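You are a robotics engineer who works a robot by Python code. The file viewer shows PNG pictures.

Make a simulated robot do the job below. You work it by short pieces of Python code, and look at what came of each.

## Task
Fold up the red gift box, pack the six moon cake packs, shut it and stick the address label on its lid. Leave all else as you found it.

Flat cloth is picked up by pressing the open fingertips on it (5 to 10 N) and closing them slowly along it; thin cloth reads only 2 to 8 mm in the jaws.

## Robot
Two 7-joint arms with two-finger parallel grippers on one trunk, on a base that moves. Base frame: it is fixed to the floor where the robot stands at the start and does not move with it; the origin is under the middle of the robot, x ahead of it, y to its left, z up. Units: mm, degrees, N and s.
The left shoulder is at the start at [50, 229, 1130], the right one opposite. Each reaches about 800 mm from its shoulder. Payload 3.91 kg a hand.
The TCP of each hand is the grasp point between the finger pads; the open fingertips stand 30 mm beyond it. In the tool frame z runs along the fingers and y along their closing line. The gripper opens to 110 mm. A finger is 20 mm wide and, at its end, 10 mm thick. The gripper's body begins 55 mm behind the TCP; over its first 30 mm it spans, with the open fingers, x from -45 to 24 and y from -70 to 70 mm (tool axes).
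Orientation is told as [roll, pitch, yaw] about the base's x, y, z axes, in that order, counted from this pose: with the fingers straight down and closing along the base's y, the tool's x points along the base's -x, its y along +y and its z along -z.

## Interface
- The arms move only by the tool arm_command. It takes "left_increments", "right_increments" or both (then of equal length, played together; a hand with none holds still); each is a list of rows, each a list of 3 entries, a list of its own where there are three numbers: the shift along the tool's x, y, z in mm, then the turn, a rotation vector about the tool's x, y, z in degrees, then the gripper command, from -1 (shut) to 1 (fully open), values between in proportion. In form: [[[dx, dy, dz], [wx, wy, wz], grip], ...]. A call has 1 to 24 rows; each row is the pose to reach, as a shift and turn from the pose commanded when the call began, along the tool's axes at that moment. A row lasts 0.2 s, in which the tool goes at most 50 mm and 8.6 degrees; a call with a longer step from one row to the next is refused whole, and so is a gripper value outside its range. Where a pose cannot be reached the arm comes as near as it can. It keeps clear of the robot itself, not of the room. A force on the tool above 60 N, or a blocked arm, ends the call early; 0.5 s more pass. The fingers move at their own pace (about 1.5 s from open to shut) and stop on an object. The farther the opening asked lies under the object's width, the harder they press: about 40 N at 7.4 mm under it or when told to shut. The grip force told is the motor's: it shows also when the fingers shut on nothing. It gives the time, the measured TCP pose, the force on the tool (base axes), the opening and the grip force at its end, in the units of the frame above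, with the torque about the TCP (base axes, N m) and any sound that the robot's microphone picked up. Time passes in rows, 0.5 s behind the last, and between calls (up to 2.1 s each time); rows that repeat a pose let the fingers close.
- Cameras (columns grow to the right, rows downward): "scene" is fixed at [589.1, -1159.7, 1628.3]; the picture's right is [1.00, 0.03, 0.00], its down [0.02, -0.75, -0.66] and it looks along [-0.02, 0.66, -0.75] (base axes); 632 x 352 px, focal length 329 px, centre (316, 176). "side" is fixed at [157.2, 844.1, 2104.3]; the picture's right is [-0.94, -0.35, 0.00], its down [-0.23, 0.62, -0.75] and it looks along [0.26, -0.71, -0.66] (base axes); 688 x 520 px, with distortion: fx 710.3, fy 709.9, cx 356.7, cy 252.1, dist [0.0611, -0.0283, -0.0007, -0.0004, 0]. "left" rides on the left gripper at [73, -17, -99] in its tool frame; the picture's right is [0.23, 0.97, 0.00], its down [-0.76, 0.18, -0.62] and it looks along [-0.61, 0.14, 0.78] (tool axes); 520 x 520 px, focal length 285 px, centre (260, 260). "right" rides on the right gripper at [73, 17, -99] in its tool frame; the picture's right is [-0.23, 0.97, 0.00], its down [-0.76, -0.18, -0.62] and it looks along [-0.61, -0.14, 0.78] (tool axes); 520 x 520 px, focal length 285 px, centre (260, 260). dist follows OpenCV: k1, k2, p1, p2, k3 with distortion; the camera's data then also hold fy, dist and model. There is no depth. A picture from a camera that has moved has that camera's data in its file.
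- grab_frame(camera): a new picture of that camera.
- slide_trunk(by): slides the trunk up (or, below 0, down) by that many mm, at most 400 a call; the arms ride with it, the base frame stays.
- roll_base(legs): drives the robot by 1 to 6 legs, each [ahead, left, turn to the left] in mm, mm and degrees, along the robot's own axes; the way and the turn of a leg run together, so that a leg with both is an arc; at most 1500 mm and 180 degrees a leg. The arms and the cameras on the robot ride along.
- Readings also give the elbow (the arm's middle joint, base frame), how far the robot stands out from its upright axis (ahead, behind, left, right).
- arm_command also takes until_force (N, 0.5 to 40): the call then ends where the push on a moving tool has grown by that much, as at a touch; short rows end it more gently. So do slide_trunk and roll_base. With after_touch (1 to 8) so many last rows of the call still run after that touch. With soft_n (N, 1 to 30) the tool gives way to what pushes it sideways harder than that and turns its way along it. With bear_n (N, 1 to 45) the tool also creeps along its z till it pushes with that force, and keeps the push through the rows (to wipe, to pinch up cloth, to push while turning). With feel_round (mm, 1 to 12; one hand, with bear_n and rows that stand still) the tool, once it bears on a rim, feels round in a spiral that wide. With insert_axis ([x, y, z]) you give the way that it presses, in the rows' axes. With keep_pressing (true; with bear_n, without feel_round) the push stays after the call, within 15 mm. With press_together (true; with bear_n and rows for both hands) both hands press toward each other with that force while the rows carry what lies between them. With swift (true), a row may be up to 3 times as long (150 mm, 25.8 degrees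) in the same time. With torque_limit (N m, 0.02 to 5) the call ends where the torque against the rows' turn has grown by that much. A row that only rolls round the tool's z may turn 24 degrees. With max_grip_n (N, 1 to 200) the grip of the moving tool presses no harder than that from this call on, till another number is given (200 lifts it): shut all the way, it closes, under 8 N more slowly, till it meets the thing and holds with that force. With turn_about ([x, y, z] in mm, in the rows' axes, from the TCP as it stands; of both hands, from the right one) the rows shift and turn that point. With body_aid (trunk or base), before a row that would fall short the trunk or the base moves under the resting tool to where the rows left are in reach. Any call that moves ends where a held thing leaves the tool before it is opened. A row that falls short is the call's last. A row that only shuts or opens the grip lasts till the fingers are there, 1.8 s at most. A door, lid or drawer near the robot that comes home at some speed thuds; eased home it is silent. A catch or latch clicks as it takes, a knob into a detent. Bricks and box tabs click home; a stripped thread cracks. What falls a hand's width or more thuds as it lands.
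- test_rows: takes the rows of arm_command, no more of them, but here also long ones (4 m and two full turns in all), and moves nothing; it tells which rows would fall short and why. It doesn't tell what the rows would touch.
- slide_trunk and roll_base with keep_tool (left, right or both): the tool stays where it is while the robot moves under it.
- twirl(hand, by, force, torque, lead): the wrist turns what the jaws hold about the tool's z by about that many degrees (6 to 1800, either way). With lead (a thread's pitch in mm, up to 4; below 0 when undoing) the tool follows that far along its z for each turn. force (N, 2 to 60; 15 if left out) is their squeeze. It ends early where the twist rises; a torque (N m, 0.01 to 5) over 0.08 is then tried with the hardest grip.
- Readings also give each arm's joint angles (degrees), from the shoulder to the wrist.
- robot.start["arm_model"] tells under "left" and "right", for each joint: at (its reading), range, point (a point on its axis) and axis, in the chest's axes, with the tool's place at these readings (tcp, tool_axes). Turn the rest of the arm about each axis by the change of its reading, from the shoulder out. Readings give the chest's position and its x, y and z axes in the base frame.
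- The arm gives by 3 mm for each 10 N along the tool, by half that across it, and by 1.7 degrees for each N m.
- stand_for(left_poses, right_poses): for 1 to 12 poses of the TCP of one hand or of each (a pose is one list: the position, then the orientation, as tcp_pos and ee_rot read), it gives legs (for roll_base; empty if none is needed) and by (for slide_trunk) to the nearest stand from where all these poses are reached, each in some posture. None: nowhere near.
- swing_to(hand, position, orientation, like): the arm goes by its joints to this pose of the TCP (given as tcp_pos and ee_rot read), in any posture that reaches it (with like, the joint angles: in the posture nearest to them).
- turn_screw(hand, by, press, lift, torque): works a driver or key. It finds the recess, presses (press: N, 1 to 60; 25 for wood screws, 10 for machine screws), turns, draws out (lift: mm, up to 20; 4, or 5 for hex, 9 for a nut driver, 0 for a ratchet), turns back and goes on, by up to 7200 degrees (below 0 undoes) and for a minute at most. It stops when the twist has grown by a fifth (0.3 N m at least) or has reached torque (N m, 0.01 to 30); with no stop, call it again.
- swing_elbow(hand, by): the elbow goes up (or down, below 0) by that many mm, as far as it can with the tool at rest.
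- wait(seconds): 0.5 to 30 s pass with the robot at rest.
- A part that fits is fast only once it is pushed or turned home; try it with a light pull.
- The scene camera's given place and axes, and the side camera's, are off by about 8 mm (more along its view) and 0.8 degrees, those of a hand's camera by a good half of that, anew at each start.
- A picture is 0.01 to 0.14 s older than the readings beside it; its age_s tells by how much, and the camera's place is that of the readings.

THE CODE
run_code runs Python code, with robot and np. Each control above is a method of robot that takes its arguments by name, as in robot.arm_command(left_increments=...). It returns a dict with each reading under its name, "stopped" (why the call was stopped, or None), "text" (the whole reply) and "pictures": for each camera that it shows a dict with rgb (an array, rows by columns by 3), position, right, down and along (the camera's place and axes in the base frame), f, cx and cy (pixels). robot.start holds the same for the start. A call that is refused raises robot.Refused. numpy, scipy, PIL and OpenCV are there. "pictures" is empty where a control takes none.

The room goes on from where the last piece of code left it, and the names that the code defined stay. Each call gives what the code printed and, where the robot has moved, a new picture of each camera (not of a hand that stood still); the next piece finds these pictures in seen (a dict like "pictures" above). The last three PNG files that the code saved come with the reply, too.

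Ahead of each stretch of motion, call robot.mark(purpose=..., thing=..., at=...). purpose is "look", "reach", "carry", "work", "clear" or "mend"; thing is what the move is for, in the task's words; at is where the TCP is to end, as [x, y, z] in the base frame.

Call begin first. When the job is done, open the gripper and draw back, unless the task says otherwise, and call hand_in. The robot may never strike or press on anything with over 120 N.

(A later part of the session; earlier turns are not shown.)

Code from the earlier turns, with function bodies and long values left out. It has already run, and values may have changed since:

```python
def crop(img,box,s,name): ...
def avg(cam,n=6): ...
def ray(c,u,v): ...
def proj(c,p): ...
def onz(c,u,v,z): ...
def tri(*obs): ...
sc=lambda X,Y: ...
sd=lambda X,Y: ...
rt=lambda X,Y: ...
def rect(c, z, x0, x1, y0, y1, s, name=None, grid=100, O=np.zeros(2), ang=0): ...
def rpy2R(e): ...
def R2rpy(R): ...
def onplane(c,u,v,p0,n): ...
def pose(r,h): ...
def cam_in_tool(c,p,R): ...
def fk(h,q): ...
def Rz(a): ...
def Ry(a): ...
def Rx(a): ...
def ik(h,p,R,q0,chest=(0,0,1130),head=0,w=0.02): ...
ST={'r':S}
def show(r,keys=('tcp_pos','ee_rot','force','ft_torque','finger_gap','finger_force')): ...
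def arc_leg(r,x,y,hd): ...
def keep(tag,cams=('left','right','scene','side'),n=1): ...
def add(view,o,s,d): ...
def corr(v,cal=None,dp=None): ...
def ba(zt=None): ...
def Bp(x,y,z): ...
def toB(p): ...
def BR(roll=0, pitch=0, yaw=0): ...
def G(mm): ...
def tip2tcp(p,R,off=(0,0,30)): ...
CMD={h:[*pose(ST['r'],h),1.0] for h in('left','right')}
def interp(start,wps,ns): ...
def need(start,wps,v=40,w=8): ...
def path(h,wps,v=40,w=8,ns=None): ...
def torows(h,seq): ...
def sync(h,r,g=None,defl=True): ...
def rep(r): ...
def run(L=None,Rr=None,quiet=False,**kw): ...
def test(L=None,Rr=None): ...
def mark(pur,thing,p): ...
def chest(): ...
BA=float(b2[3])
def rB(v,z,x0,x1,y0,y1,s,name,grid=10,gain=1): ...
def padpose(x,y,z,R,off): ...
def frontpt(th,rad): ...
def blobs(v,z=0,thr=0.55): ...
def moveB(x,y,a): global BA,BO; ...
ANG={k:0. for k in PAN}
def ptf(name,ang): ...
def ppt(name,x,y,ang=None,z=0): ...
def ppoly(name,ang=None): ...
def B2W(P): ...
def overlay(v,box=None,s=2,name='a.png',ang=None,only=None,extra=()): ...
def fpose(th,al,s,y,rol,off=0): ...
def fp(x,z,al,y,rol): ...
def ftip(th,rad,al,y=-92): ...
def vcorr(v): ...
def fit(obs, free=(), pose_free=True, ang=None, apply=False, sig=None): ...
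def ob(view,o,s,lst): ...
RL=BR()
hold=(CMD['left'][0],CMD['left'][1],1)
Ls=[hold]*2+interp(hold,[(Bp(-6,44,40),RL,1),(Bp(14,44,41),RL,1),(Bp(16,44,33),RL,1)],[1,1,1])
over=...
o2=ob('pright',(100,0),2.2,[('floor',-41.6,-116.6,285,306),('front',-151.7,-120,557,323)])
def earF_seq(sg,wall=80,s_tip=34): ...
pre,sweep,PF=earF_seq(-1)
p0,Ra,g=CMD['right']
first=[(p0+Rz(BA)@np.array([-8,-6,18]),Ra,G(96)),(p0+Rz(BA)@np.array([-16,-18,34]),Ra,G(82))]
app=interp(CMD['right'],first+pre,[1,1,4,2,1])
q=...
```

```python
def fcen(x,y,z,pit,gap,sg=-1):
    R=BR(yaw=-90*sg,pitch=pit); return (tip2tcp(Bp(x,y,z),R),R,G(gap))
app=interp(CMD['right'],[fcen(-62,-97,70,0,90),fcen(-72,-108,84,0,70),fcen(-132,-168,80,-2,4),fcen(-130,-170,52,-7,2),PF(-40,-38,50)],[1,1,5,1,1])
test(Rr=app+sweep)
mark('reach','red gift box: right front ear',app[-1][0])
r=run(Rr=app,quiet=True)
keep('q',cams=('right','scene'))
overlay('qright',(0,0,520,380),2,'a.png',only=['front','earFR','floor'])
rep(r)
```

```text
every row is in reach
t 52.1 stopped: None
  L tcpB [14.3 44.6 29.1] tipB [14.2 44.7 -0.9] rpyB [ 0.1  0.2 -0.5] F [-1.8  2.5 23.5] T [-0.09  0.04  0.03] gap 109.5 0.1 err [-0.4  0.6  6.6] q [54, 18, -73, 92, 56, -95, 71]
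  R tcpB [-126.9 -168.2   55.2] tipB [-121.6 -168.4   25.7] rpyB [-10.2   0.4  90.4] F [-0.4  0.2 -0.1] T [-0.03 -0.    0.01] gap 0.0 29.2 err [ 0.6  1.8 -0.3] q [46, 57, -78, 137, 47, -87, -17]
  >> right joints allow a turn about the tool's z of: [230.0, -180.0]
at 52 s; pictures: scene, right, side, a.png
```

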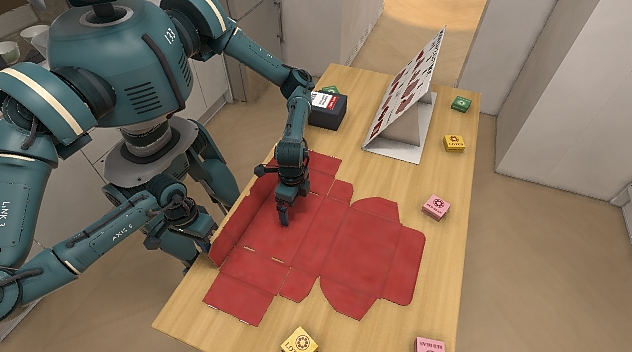

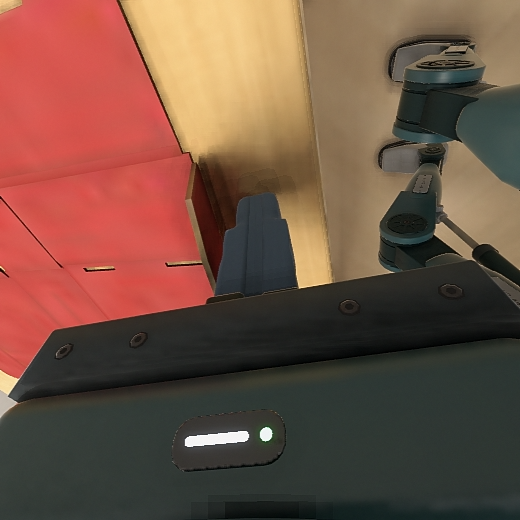

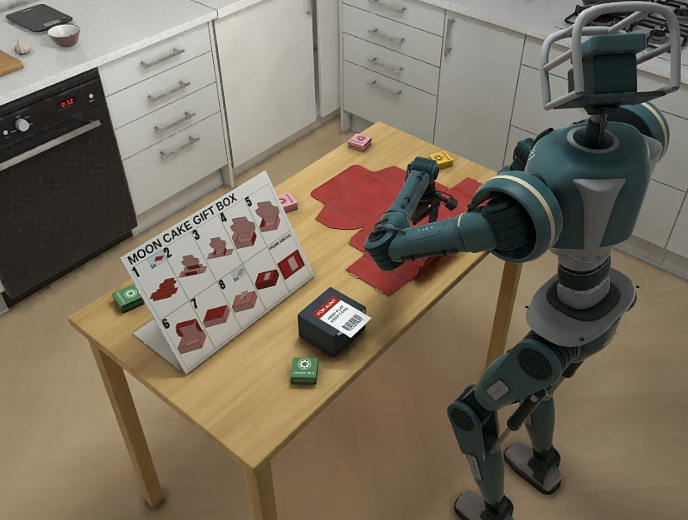

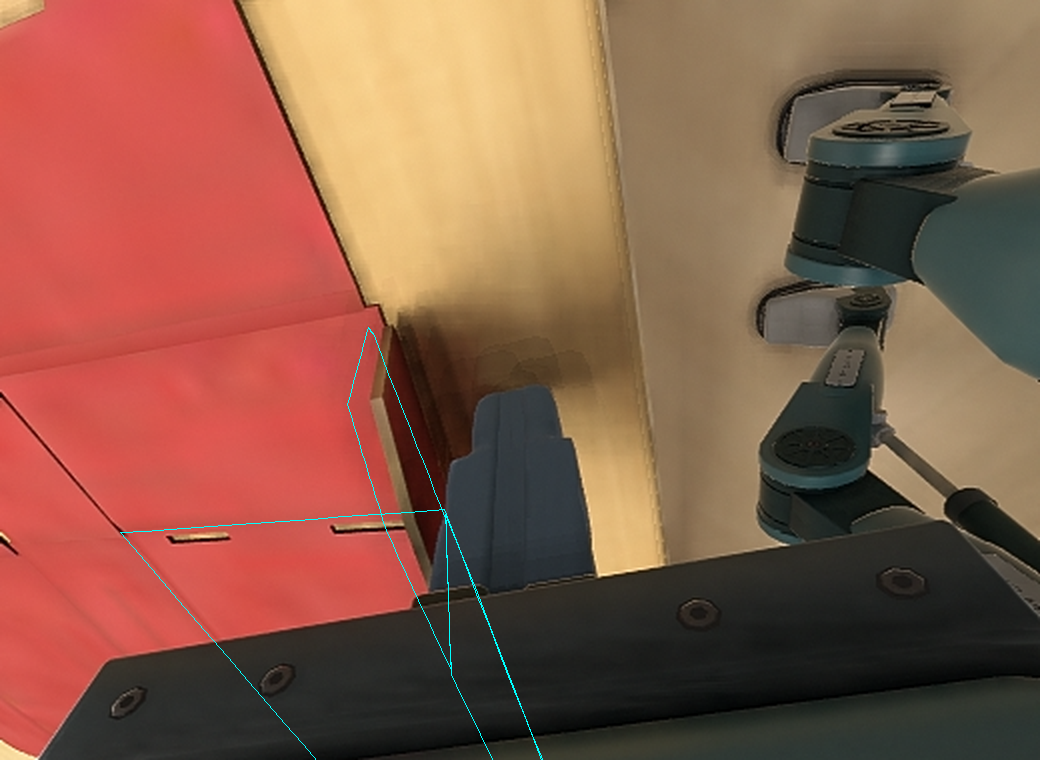

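```python
mark('work','red gift box: crease the right front ear',sweep[-1][0])
r=run(Rr=sweep+[sweep[-1]],max_grip_n=10)
keep('r',cams=('right','scene','left'))
ANG['earFR']=170
overlay('rright',(0,0,520,380),2.2,'a.png',only=['front','earFR','floor'],ang=dict(ANG,front=80))
```

```text
t 55.4 stopped: None
  L tcpB [14.3 44.5 29.1] tipB [14.2 44.6 -0.9] rpyB [ 0.1  0.2 -0.5] F [-1.7  3.5 22.2] T [-0.11  0.04  0.05] gap 109.5 0.0 err [-0.4  0.5  6.6] q [54, 18, -72, 93, 56, -95, 72]
  R tcpB [-86.5 -75.1  62.9] tipB [-81.  -75.3  33.4] rpyB [-10.5   0.3  90.1] F [-0.2  1.   0.4] T [ 0.01  0.01 -0.02] gap 44.0 0.5 err [-0.5 -0.1  0.1] q [52, 35, -79, 126, 48, -96, -10]
  >> right joints allow a turn about the tool's z of: [200.0, -200.0]
at 55 s; pictures: scene, right, side, a.png
```

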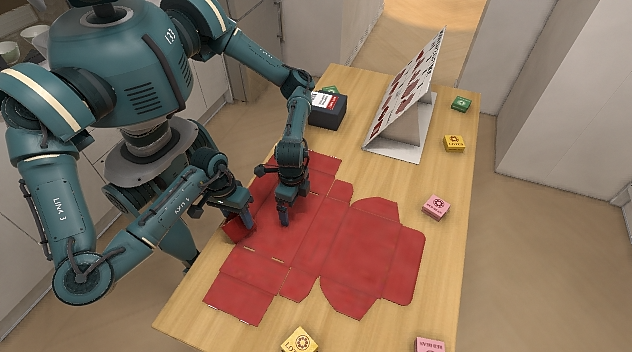

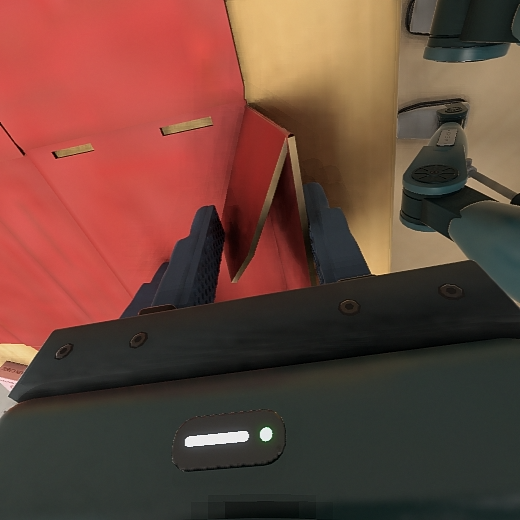

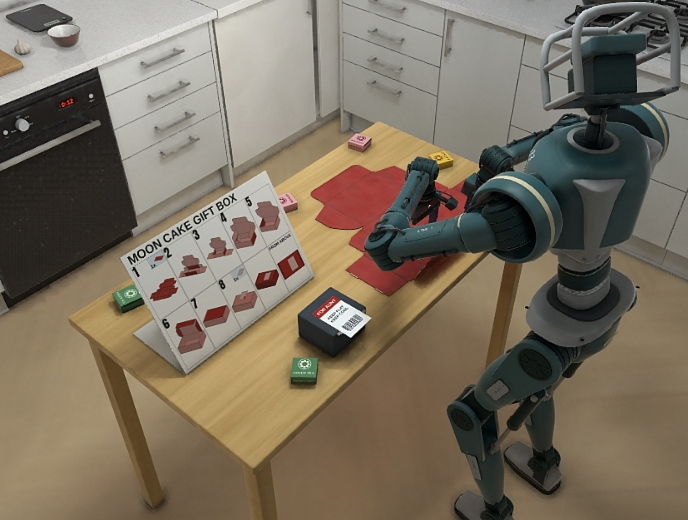

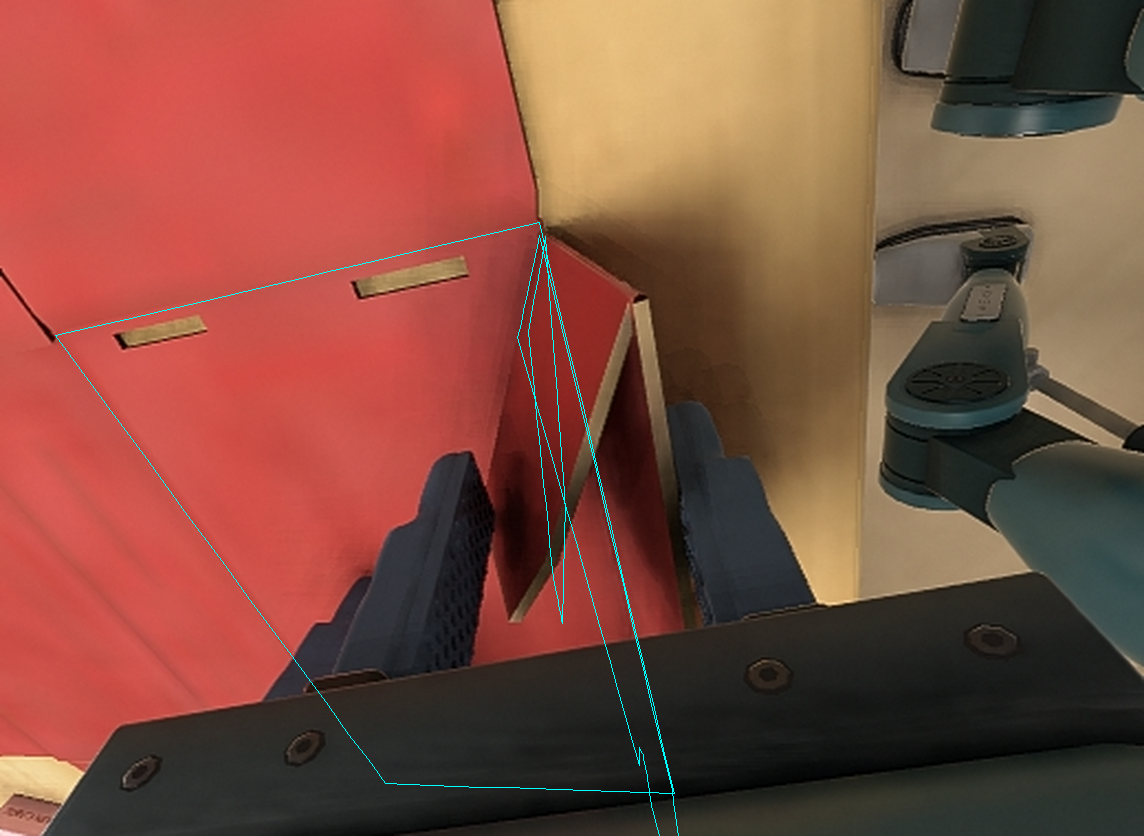

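```python
r=run(Rr=[sweep[-1]]*5)
keep('r',cams=('right',))
overlay('rright',(100,50,450,330),3,'a.png',only=['front','earFR','floor'],ang=dict(ANG,front=80))
```

```text
t 57.0 stopped: None
  L tcpB [14.3 44.5 29.1] tipB [14.2 44.6 -0.9] rpyB [ 0.1  0.2 -0.5] F [-2.5  2.9 22.6] T [-0.11  0.02  0.05] gap 109.5 0.0 err [-0.4  0.5  6.6] q [54, 18, -72, 93, 56, -95, 72]
  R tcpB [-86.4 -74.8  63. ] tipB [-80.9 -74.9  33.5] rpyB [-10.5   0.3  90.2] F [-0.6  0.5  0.2] T [ 0.   -0.06 -0.03] gap 21.3 0.4 err [-0.5  0.2  0.2] q [52, 34, -79, 126, 48, -97, -10]
  >> right joints allow a turn about the tool's z of: [200.0, -200.0]
at 57 s; pictures: scene, right, side, a.png
```

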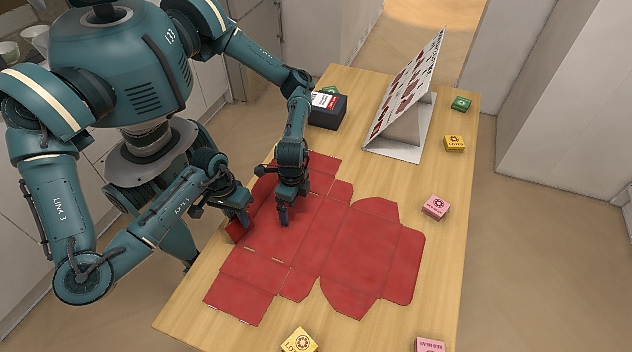

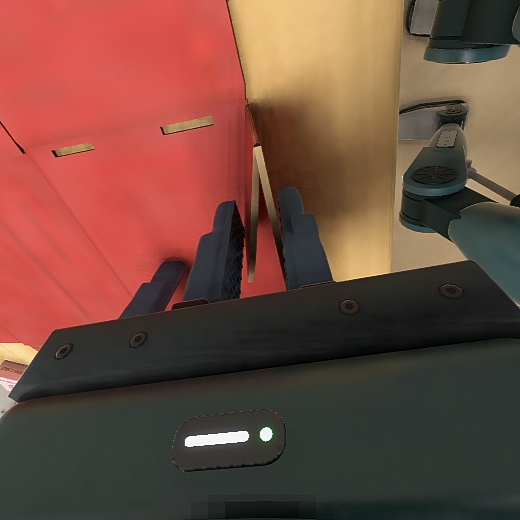

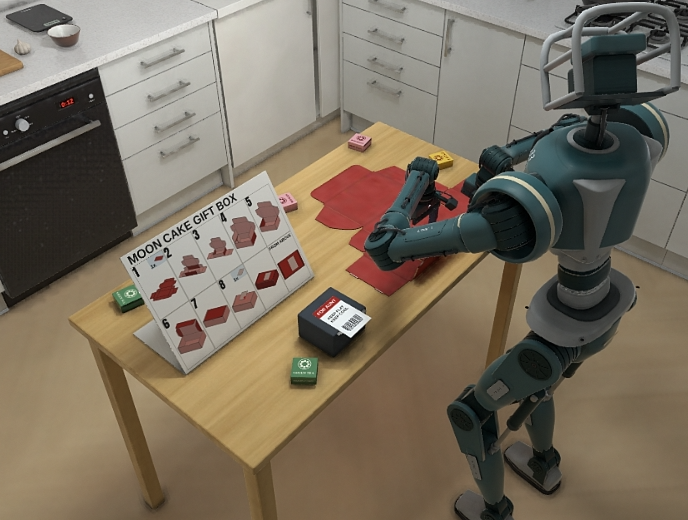

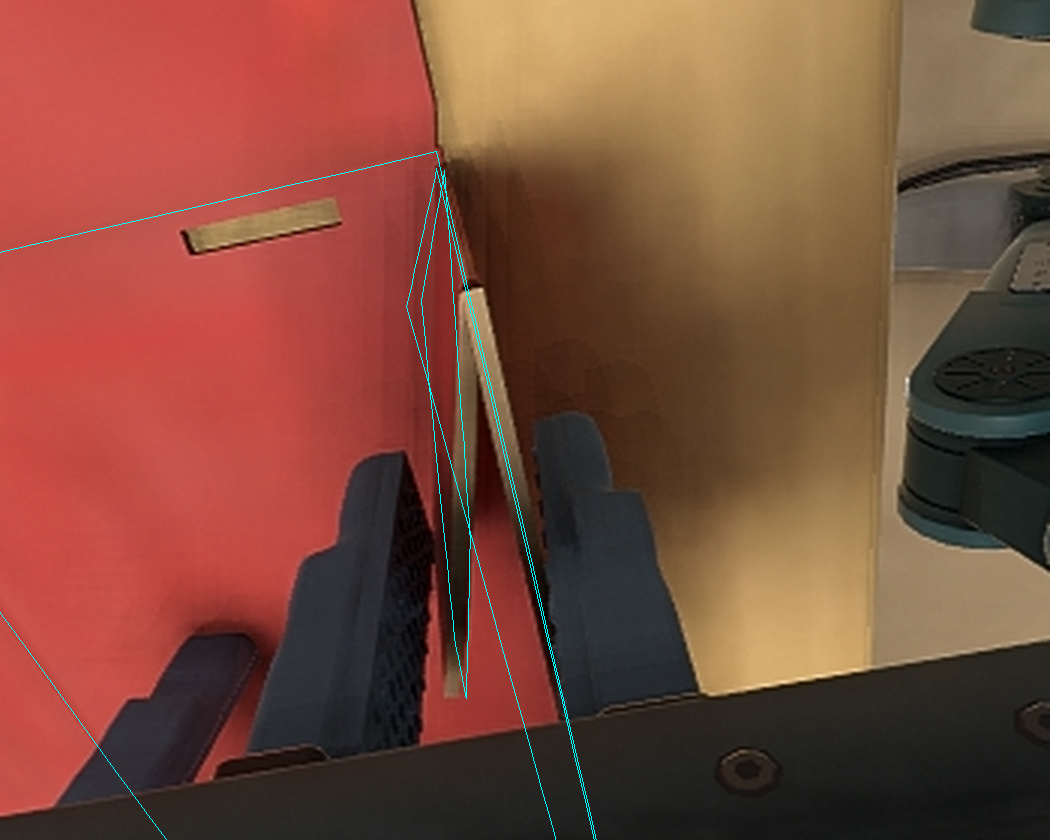

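```python
r=run(Rr=[sweep[-1]]*3);keep('t',cams=('right',))
def side_tool(sg,lean,pitch=0): return BR(roll=-sg*lean,pitch=pitch)   # wrist leans outward on side sg
def outer(sg,x,y,z,lean,gap,pitch=0):
    R=side_tool(sg,lean,pitch); return (tip2tcp(Bp(x,sg*y,z),R,(0,sg*gap/2,30)),R,G(gap))
mark('clear','red gift box: right front ear',PF(-10,20,-45,95)[0])
up=[PF(-6,16,-45,50),PF(-10,20,-48,75),PF(-10,24,-55,98)]
r=run(Rr=up,max_grip_n=200,quiet=True)
R45=BR(yaw=45,roll=4)
wp=[(tip2tcp(Bp(10,-140,104),R45),R45,G(70)),outer(-1,110,199,38,2.3,80)]
seq=path('right',wp,v=35,w=8)
test(Rr=seq)
mark('reach','red gift box: right back ear',outer(-1,110,198,0,2.3,80)[0])
r=run(Rr=seq);keep('u',n=2)
ANG['earFR']=87
overlay('uscene',(180,130,440,340),4.5,'a.png')
overlay('uright',(0,0,520,380),2.2,'b.png')
```

```text
t 57.7 stopped: None
  L tcpB [14.3 44.5 29.1] tipB [14.2 44.6 -0.9] rpyB [ 0.1  0.2 -0.5] F [-3.   3.5 23.3] T [-0.1   0.06  0.06] gap 109.5 0.1 err [-0.4  0.5  6.6] q [54, 18, -72, 93, 56, -95, 72]
  R tcpB [-84.4 -75.5  61.7] tipB [-78.9 -75.5  32.2] rpyB [-10.5   0.   90.1] F [ 2.7 -0.9 -0.1] T [ 0.1  -0.16 -0.09] gap 10.9 5.6 err [ 1.5 -0.5 -1.1] q [52, 35, -79, 126, 48, -96, -10]
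  >> right joints allow a turn about the tool's z of: [200.0, -200.0]
every row is in reach
t 61.8 stopped: None
  L tcpB [14.3 44.5 29.1] tipB [14.2 44.6 -0.9] rpyB [ 0.1  0.2 -0.5] F [-2.   3.3 22.3] T [-0.09  0.03  0.01] gap 109.5 0.1 err [-0.4  0.5  6.6] q [54, 18, -73, 92, 56, -95, 71]
  R tcpB [ 110.9 -158.8   68.9] tipB [ 111.  -157.6   38.9] rpyB [ 2.3 -0.1 -0. ] F [-0.4 -0.5  0.5] T [ 0.03 -0.02 -0.02] gap 79.9 0.1 err [ 0.9  1.4 -0.7] q [60, 26, -62, 76, 63, -94, 37]
  >> right joints allow a turn about the tool's z of: [180.0, -210.0]
at 62 s; pictures: scene, right, side, a.png, b.png
```

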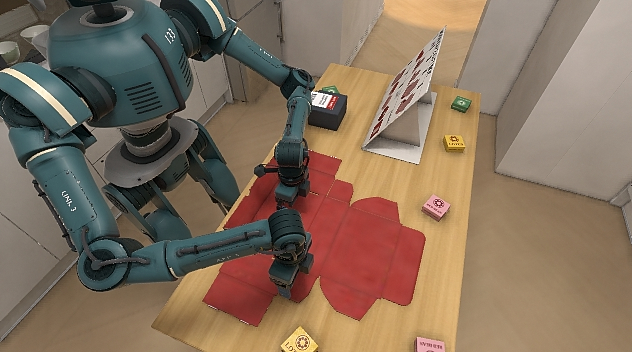

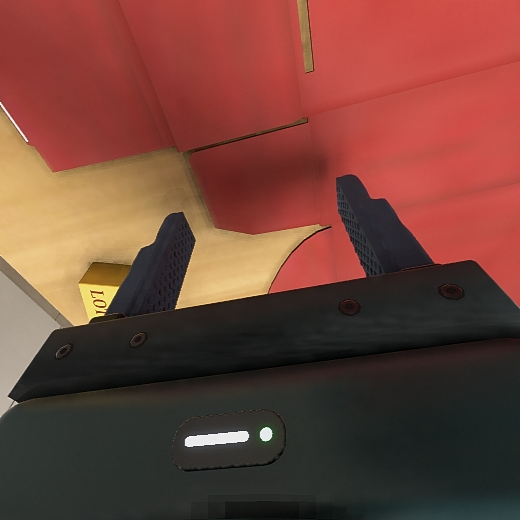

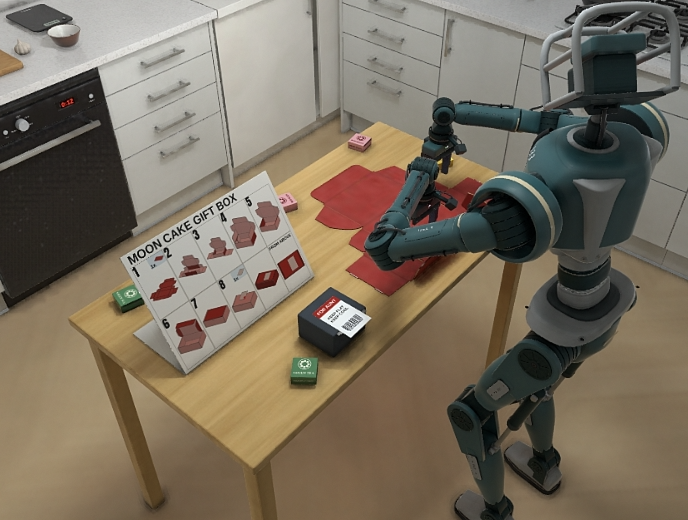

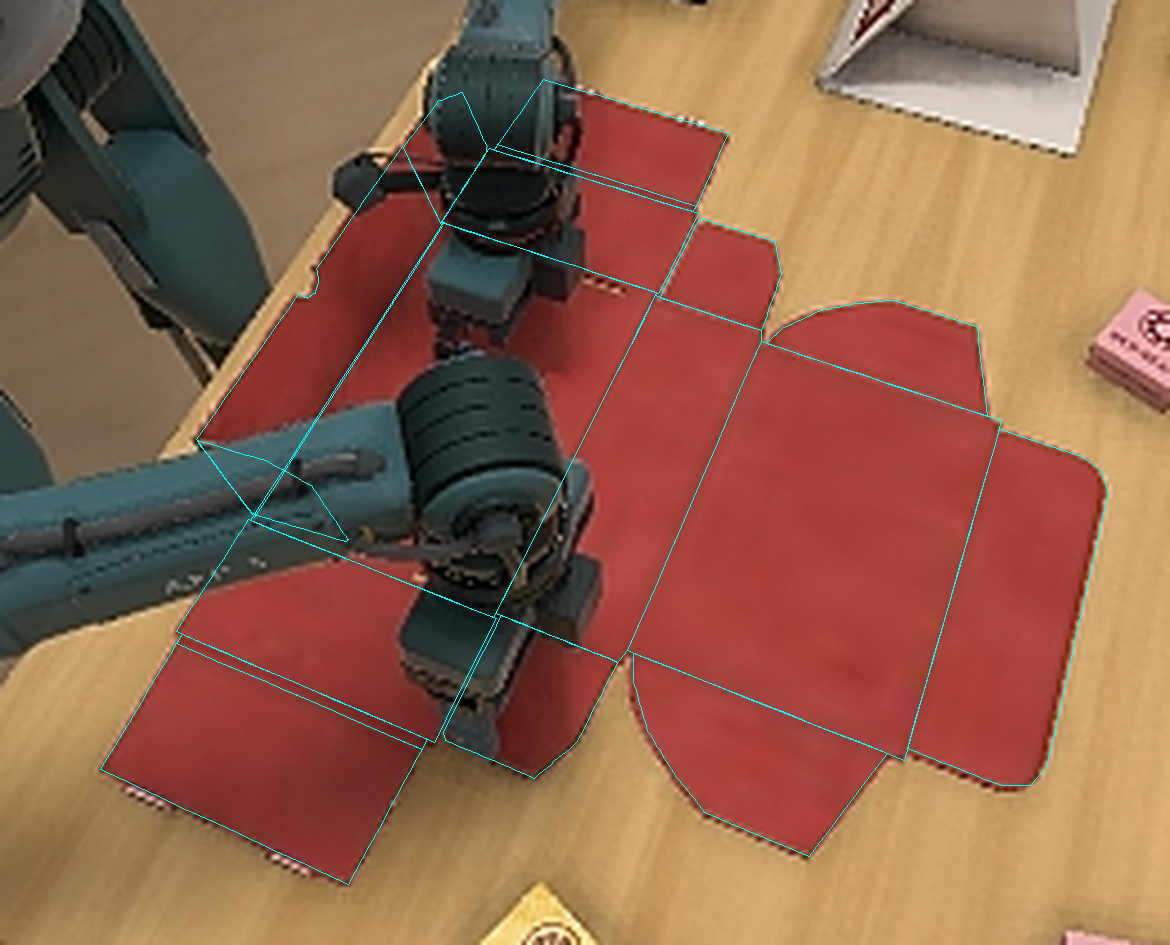

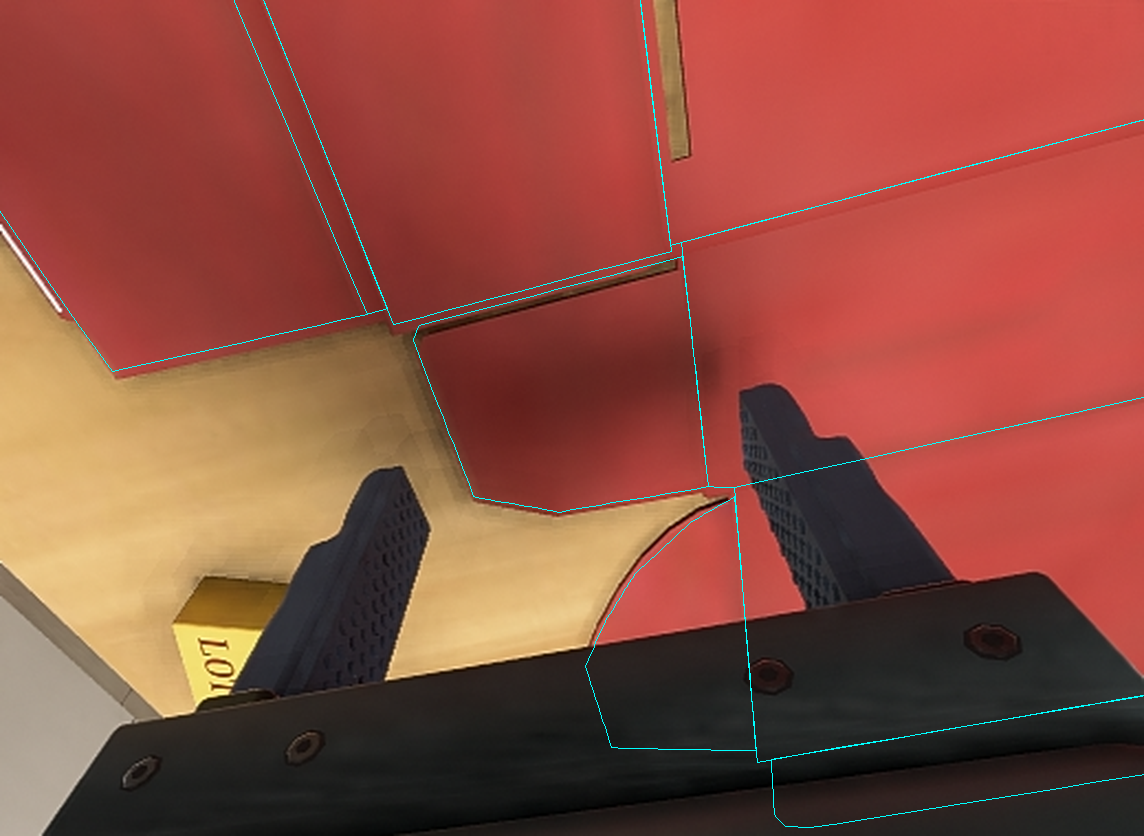

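```python
def edge_lift_start(h,sg,x,yedge,gap=80,lean=2.3,push=3.0):
    k='L' if h=='left' else 'Rr'
    run(**{k:path(h,[outer(sg,x,yedge+4.5,12,lean,gap),outer(sg,x,yedge+4.5,1.0,lean,gap)],ns=[1,2])},quiet=True)
    a=outer(sg,x,yedge+4.5,1.0,lean,gap)
    return run(**{k:[a,a]+interp(a,[outer(sg,x,yedge-push,1.0,lean,gap)],[3])},bear_n=4)
r=edge_lift_start('right',-1,110,194)
p,R=pose(r,'right');print('pad',toB(p+R@np.array([0,-40,30])).round(1))
keep('v',cams=('right',))
```

```text
t 64.0 stopped: None
  L tcpB [14.3 44.5 29.1] tipB [14.3 44.6 -0.9] rpyB [ 0.1  0.1 -0.5] F [-2.2  5.9 23.2] T [-0.15  0.07  0.02] gap 109.5 0.1 err [-0.4  0.5  6.6] q [54, 18, -73, 92, 56, -95, 71]
  R tcpB [ 112.4 -155.5   28.8] tipB [ 112.5 -154.5   -1.2] rpyB [ 1.9 -0.2 -0.1] F [ -0.9 -10.6   6.2] T [-0.12  0.09  0.1 ] gap 80.4 2.1 err [-0.1 -1.6  1.9] q [57, 24, -64, 72, 60, -89, 36]
  >> right joints allow a turn about the tool's z of: [180.0, -210.0]
pad [ 112.4 -194.5   -2.5]
at 64 s; pictures: scene, right, side
```

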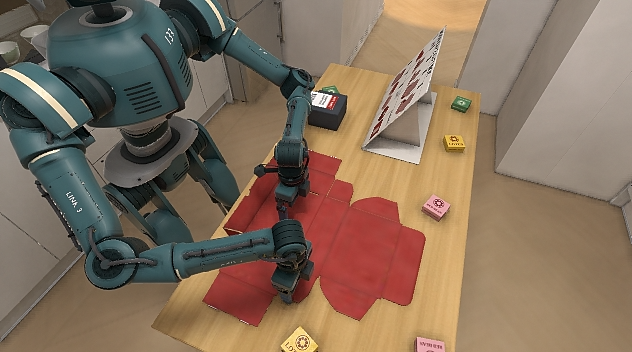

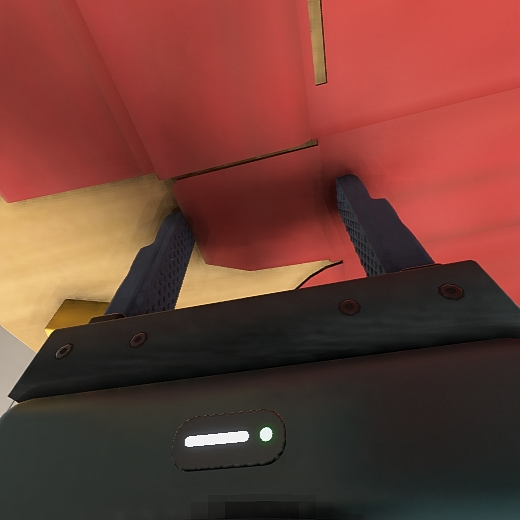

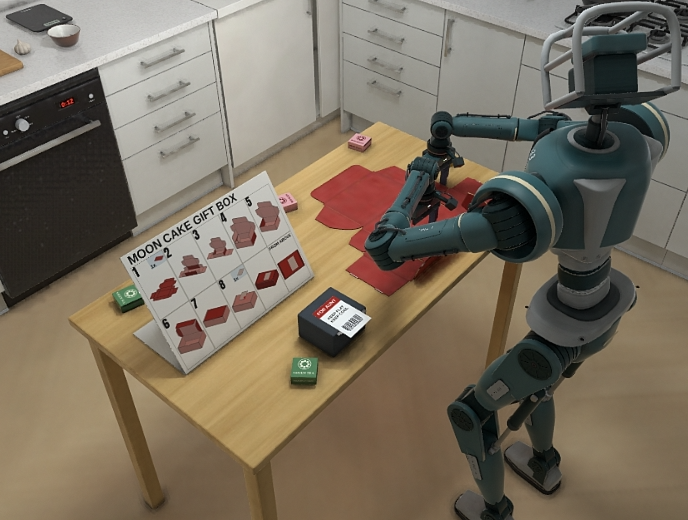

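```python
def setcmd(h,pose_):
    CMD[h]=[np.array(pose_[0]),pose_[1],pose_[2]]
setcmd('right',outer(-1,110,191,-4.0,2.3,80))
def earB_pt(sg,th,rad,lean,gap,x=110,dz=0):
    return outer(sg,x,120+rad*np.cos(np.radians(th)),-1+rad*np.sin(np.radians(th))+dz,lean,gap)
s1=[earB_pt(-1,th,rad,ln,80,dz=dz) for th,rad,ln,dz in[(0,70.7,2.3,-1),(2.5,70.3,2.3,-1.3),(7,70,2.3,-1.5),(14,70,2.6,-1.5),(23,69.5,3.5,-1.5),(33,67,5,-1.5),(45,62,7,-1),(58,57,9,0)]]
mark('work','red gift box: crease the right back ear',earB_pt(-1,172,52,20,44)[0])
r=run(Rr=s1);keep('w',cams=('right',))
```

```text
t 66.1 stopped: None
  L tcpB [14.  44.6 29.1] tipB [14.  44.6 -0.9] rpyB [ 0.1 -0.1 -0.2] F [-1.7  7.8 21.7] T [-0.48  0.05 -0.03] gap 109.6 0.1 err [-0.7  0.5  6.6] q [54, 18, -73, 92, 56, -95, 71]
  R tcpB [ 112.3 -121.8   94.5] tipB [ 112.6 -118.5   64.7] rpyB [ 6.3 -0.5 -0.1] F [ -1.7 -16.1  20.9] T [-1.33  0.1   0.08] gap 81.1 6.0 err [ 2.3 -6.4 11.3] q [61, 23, -59, 76, 64, -95, 40]
  >> right joints allow a turn about the tool's z of: [160.0, -210.0]
at 66 s; pictures: scene, right, side
```

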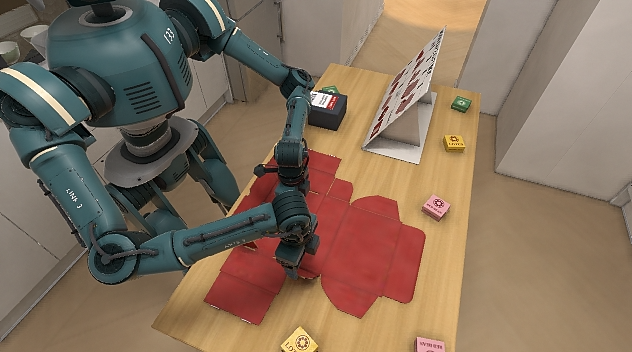

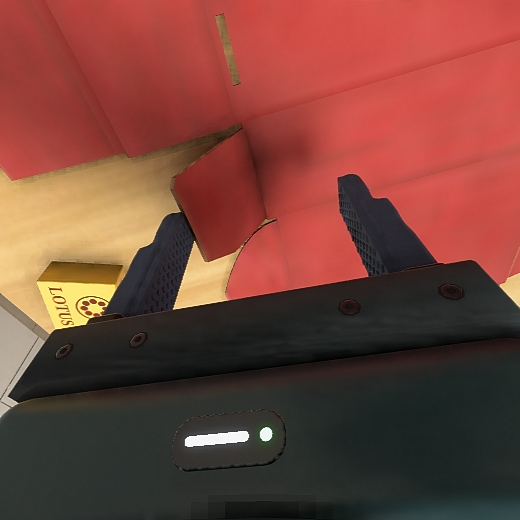

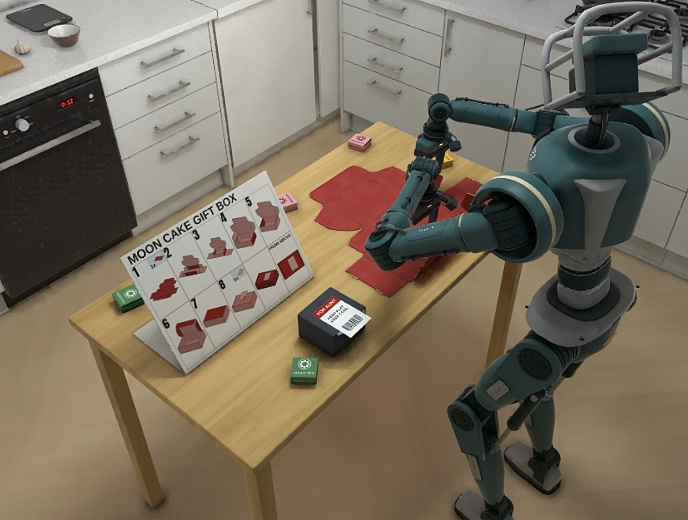

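```python
s2=[outer(-1,110,163,61,8,80),outer(-1,110,178,62,8,80),outer(-1,110,196,46,9,80),outer(-1,110,200,26,10,80),outer(-1,110,192,10,12,80)]
r=run(Rr=s2);keep('x',n=2)
overlay('xright',(0,0,520,380),2.2,'a.png',ang=dict(ANG,earBR=27))
overlay('xscene',(180,130,440,340),4.5,'b.png',ang=dict(ANG,earBR=27))
```

```text
t 67.5 stopped: None
  L tcpB [14.1 44.6 29.1] tipB [14.1 44.7 -0.9] rpyB [ 0.1  0.  -0.2] F [-1.4  7.3 22.1] T [-0.42  0.06 -0.04] gap 109.6 0.1 err [-0.6  0.6  6.6] q [54, 18, -73, 92, 56, -95, 72]
  R tcpB [ 110.5 -156.6   47.8] tipB [ 110.7 -150.4   18.5] rpyB [12.  -0.4  0.3] F [-0.4 -0.1  0.3] T [ 0.02 -0.02  0.  ] gap 79.7 0.1 err [0.5 2.5 0.1] q [55, 27, -57, 73, 66, -88, 31]
  >> right joints allow a turn about the tool's z of: [180.0, -200.0]
at 67 s; pictures: scene, right, side, a.png, b.png
```

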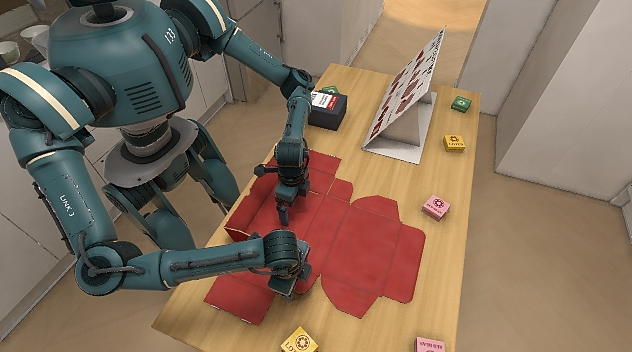

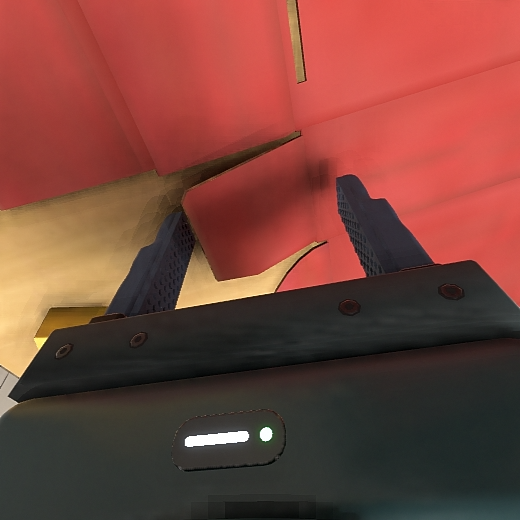

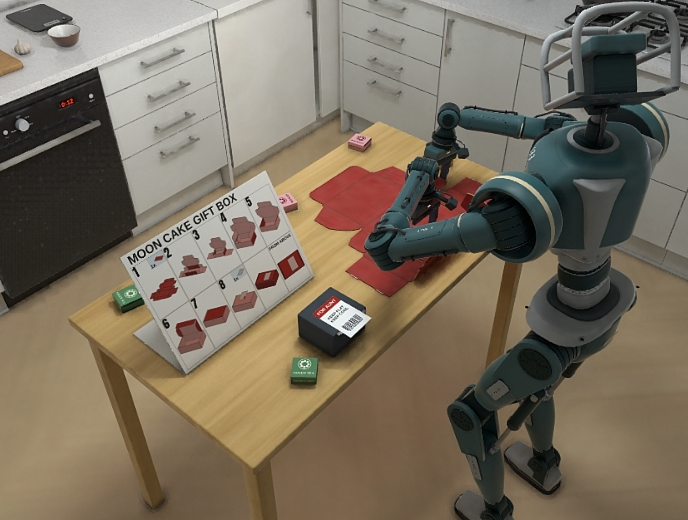

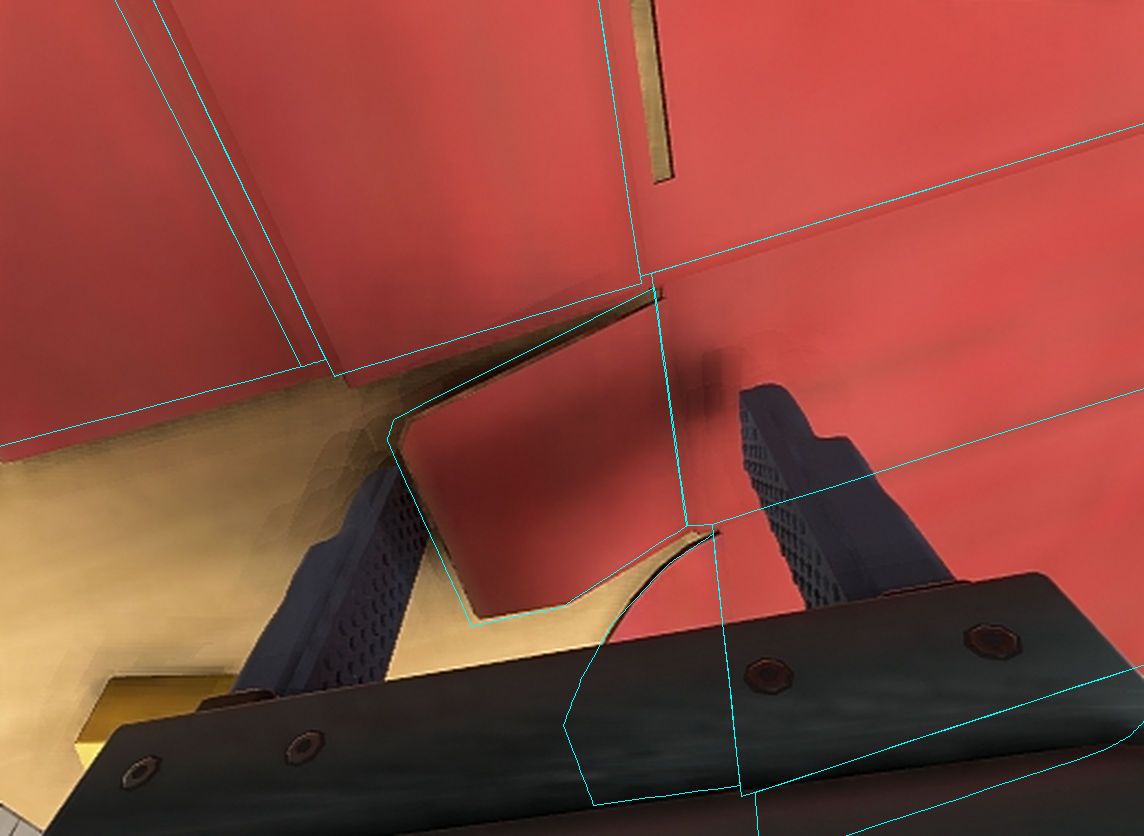

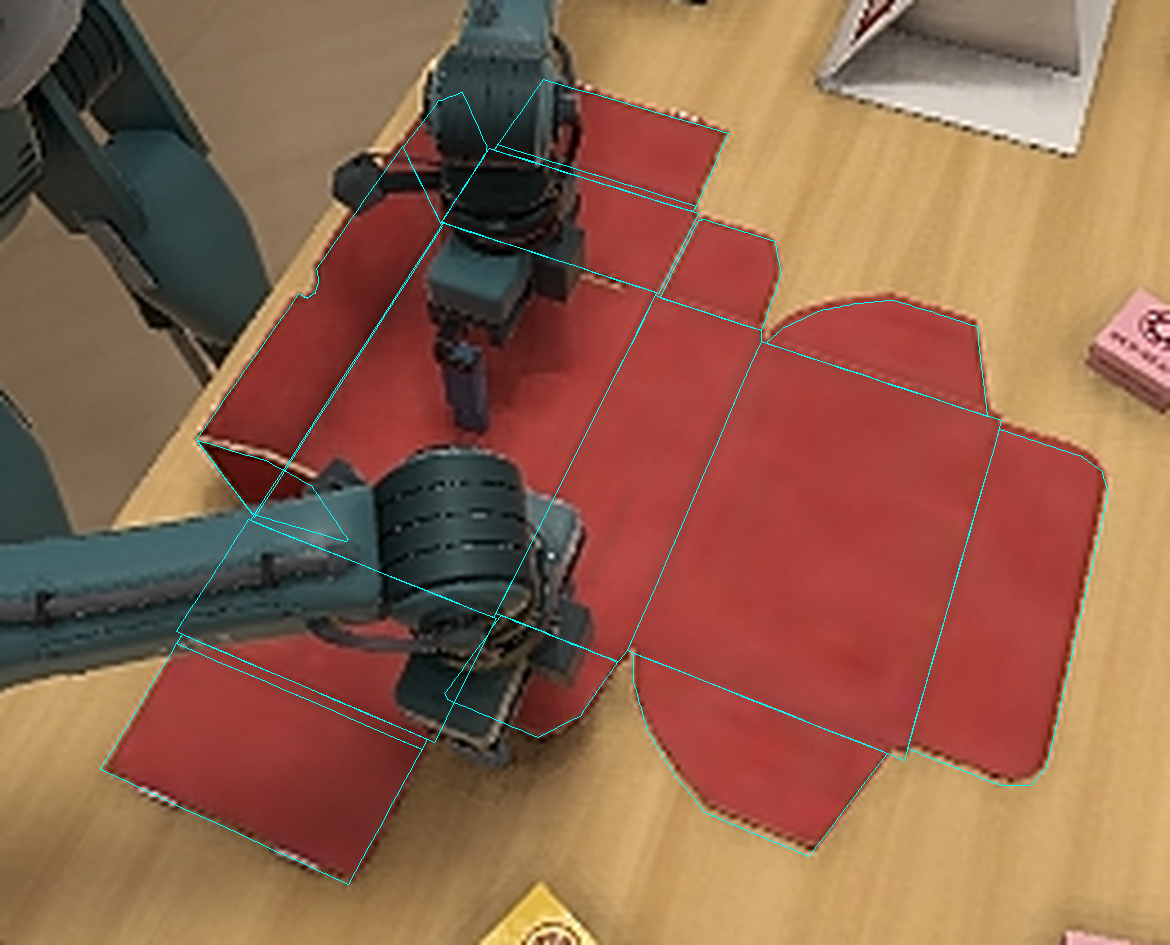

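```python
o1=ob('xscene',(180,130),4.5,[('inR',-72.7,-276.3,105,765),('inR',72.7,-276.3,353,879),('dustR',277.4,-176.5,811,850),('dustL',277.4,176.5,977,321),('inL',72.7,276.3,729,131)])
o1+=ob('xright',(0,0),2.2,[('floor',58,-116.6,664,181),('earBR',135.4,-194,486,617),('outR',79.4,-197.3,350,387)])
fit(o1,free=['earBR'],apply=True,ang=dict(ANG,earBR=25))
def earB_edge(sg,th,lean,s,gap,x=110):
    t,a=np.radians(th),np.radians(lean)
    return outer(sg,x,120+74*np.cos(t)+1*np.sin(t)-s*np.sin(a),-1+74*np.sin(t)-1*np.cos(t)-s*np.cos(a),lean,gap)
def earB_face(sg,th,lean,gap,rad=52,x=110):
    t=np.radians(th); return outer(sg,x,120+rad*np.cos(t)+1.1*np.sin(t),-1+rad*np.sin(t)-1.1*np.cos(t),lean,gap)
def earB_fold(sg): return [earB_edge(sg,th,ln,22,g) for th,ln,g in[(35,13,74),(48,14,66),(62,15,58),(75,15,50)]]+[earB_face(sg,th,ln,g) for th,ln,g in[(93,15,46),(112,15,46),(130,15,46),(146,15,46),(160,15,46),(168,15,46),(174,15,46)]]
s3=earB_fold(-1);test(Rr=s3)
r=run(Rr=s3,until_force=14)
keep('y',cams=('right',))
overlay('yright',(0,0,520,380),2.2,'a.png',ang=dict(ANG,earBR=172),only=['earBR','back','floor'])
```

```text
pose [-0.1  2.7  0.2] sd [0.6 0.6 0.1] {'earBR': (25.4, 2.2)} res [0.5 0.2 0.9 0.4 0.2 0.3 3.5 1.5]
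box [ 479.6 -648.   853. ] -20.36
every row is in reach
t 73.6 stopped: None
  L tcpB [14.3 41.8 29.1] tipB [14.3 41.8 -0.9] rpyB [ 0.1  0.  -0.4] F [-2.   5.8 22. ] T [-0.38  0.06 -0.03] gap 109.6 0.2 err [-0.6  0.5  6.6] q [54, 18, -73, 92, 56, -95, 72]
  R tcpB [110.3 -52.4  42.9] tipB [110.4 -44.8  13.9] rpyB [14.7 -0.3  0.4] F [-0.9 -1.5  7.6] T [-0.17 -0.02 -0.02] gap 45.1 0.1 err [0.3 1.5 2.4] q [56, 15, -60, 70, 64, -85, 39]
  >> right joints allow a turn about the tool's z of: [160.0, -210.0]
at 74 s; pictures: scene, right, side, a.png
```

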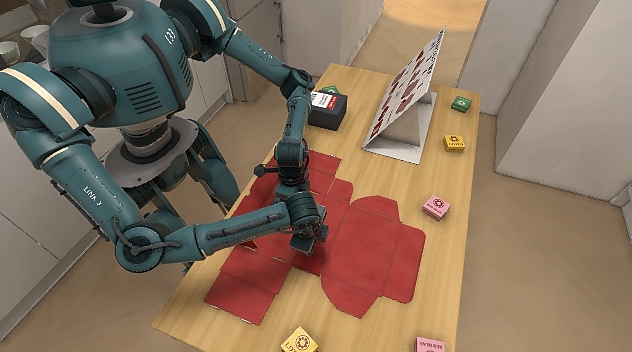

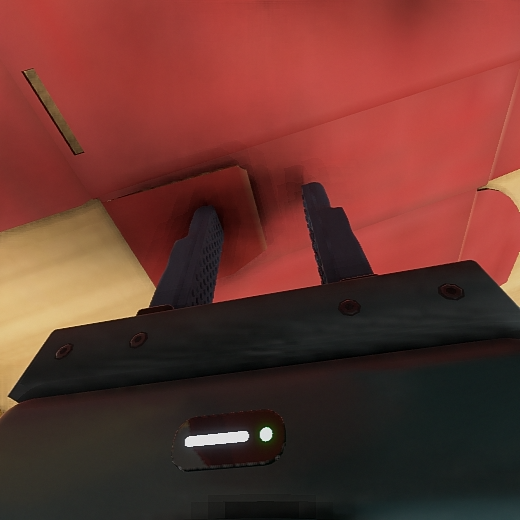

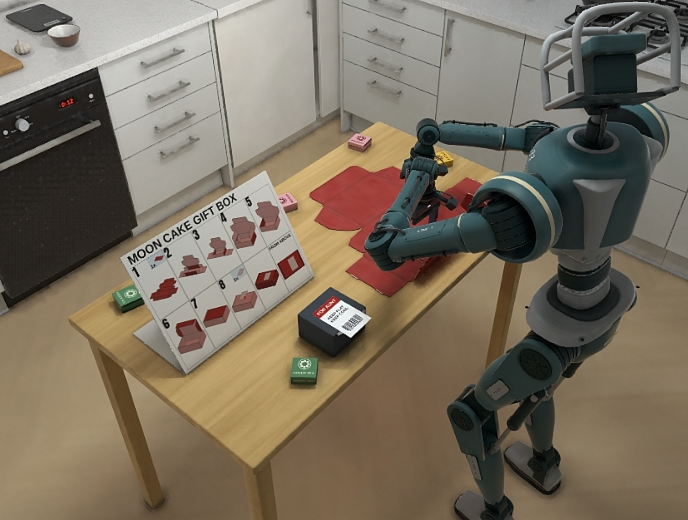

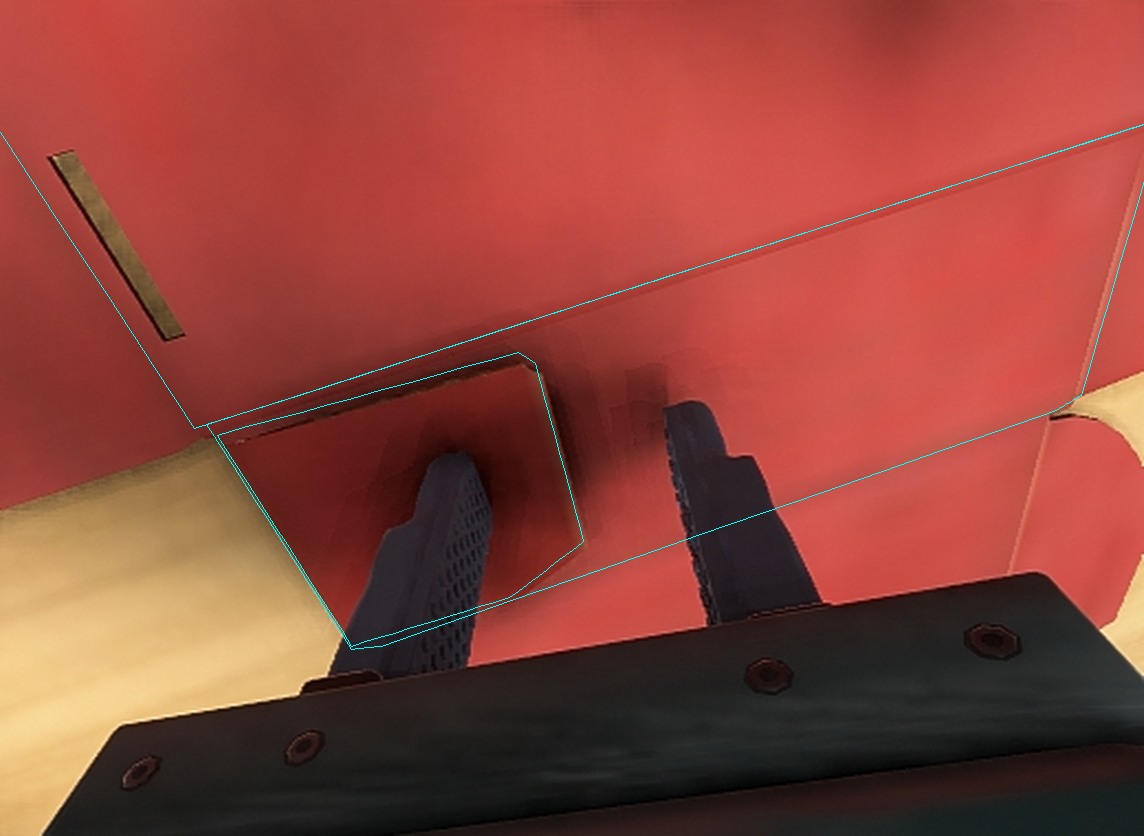

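```python
def check(h,seq,every=1):
    q=ST['r'][h+'_joint angles']
    for i,(p,R,g) in enumerate(seq):
        q,e,el=ik(h,p,R,q,**chest())
        if i%every==0 or e>0.5 or i==len(seq)-1: print(i,toB(p+R[:,2]*30).round(0),round((g+1)*55),q,e)
def tipc(x,y,z,gap,roll=0,pitch=0,yaw=0):
    R=BR(roll=roll,pitch=pitch,yaw=yaw); return (tip2tcp(Bp(x,y,z),R),R,G(gap))
sync('left',ST['r'])
preL,sweepL,PFL=earF_seq(1,wall=82)
Lw=[tipc(14,44,14,106),tipc(10,58,60,82,yaw=-14),tipc(-10,84,86,56,yaw=-34,pitch=2),tipc(-128,170,80,2,yaw=-90,pitch=7),tipc(-128,170,52,0,yaw=-90,pitch=1),tipc(-122,170,27,0,yaw=-90,pitch=-5)]
Ls=interp(CMD['left'],Lw,[1,2,3,8,1,1])
Rw=[earB_face(-1,150,15,46),earB_face(-1,122,14,46),earB_face(-1,96,12,50,rad=58),tipc(106,-104,86,60,roll=8),tipc(80,-92,92,70,roll=5),tipc(16,-44,50,90),tipc(14,-42,14,90),tipc(14,-42,4,90)]
Rs=interp(CMD['right'],Rw,[1,1,1,2,3,5,2,1])
test(L=Ls,Rr=Rs);check('left',Ls+sweepL,3)
```

```text
every row is in reach
0 [14. 44. 14.] 106 [ 55.  19. -72.  94.  57. -97.  73.] 0.0
3 [ 3. 67. 69.] 73 [  60.   24.  -70.  103.   65. -102.   56.] 0.0
6 [-25.  95.  85.] 49 [  61.   30.  -70.  111.   71. -103.   39.] 0.0
9 [-69. 127.  83.] 29 [  59.   38.  -71.  122.   73. -101.   22.] 0.0
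12 [-113.  159.   81.] 9 [ 57.  46. -73. 132.  75. -99.   4.] 0.0
15 [-122.  170.   27.] 0 [ 50.  49. -81. 137.  51. -94.  -0.] 0.0
18 [-91. 169.  32.] 28 [ 51.  49. -80. 134.  51. -93.  -3.] 0.0
21 [-73. 141.  34.] 63 [ 53.  42. -79. 129.  52. -95.  -3.] 0.0
24 [-67.  95.  35.] 56 [ 55.  32. -80. 124.  52. -98.   0.] 0.0
27 [-76.  75.  34.] 17 [ 55.  28. -81. 122.  51. -99.   3.] 0.0
28 [-80.  75.  33.] 10 [ 55.  28. -81. 123.  51. -99.   3.] 0.0
at 74 s; pictures: scene, side
```

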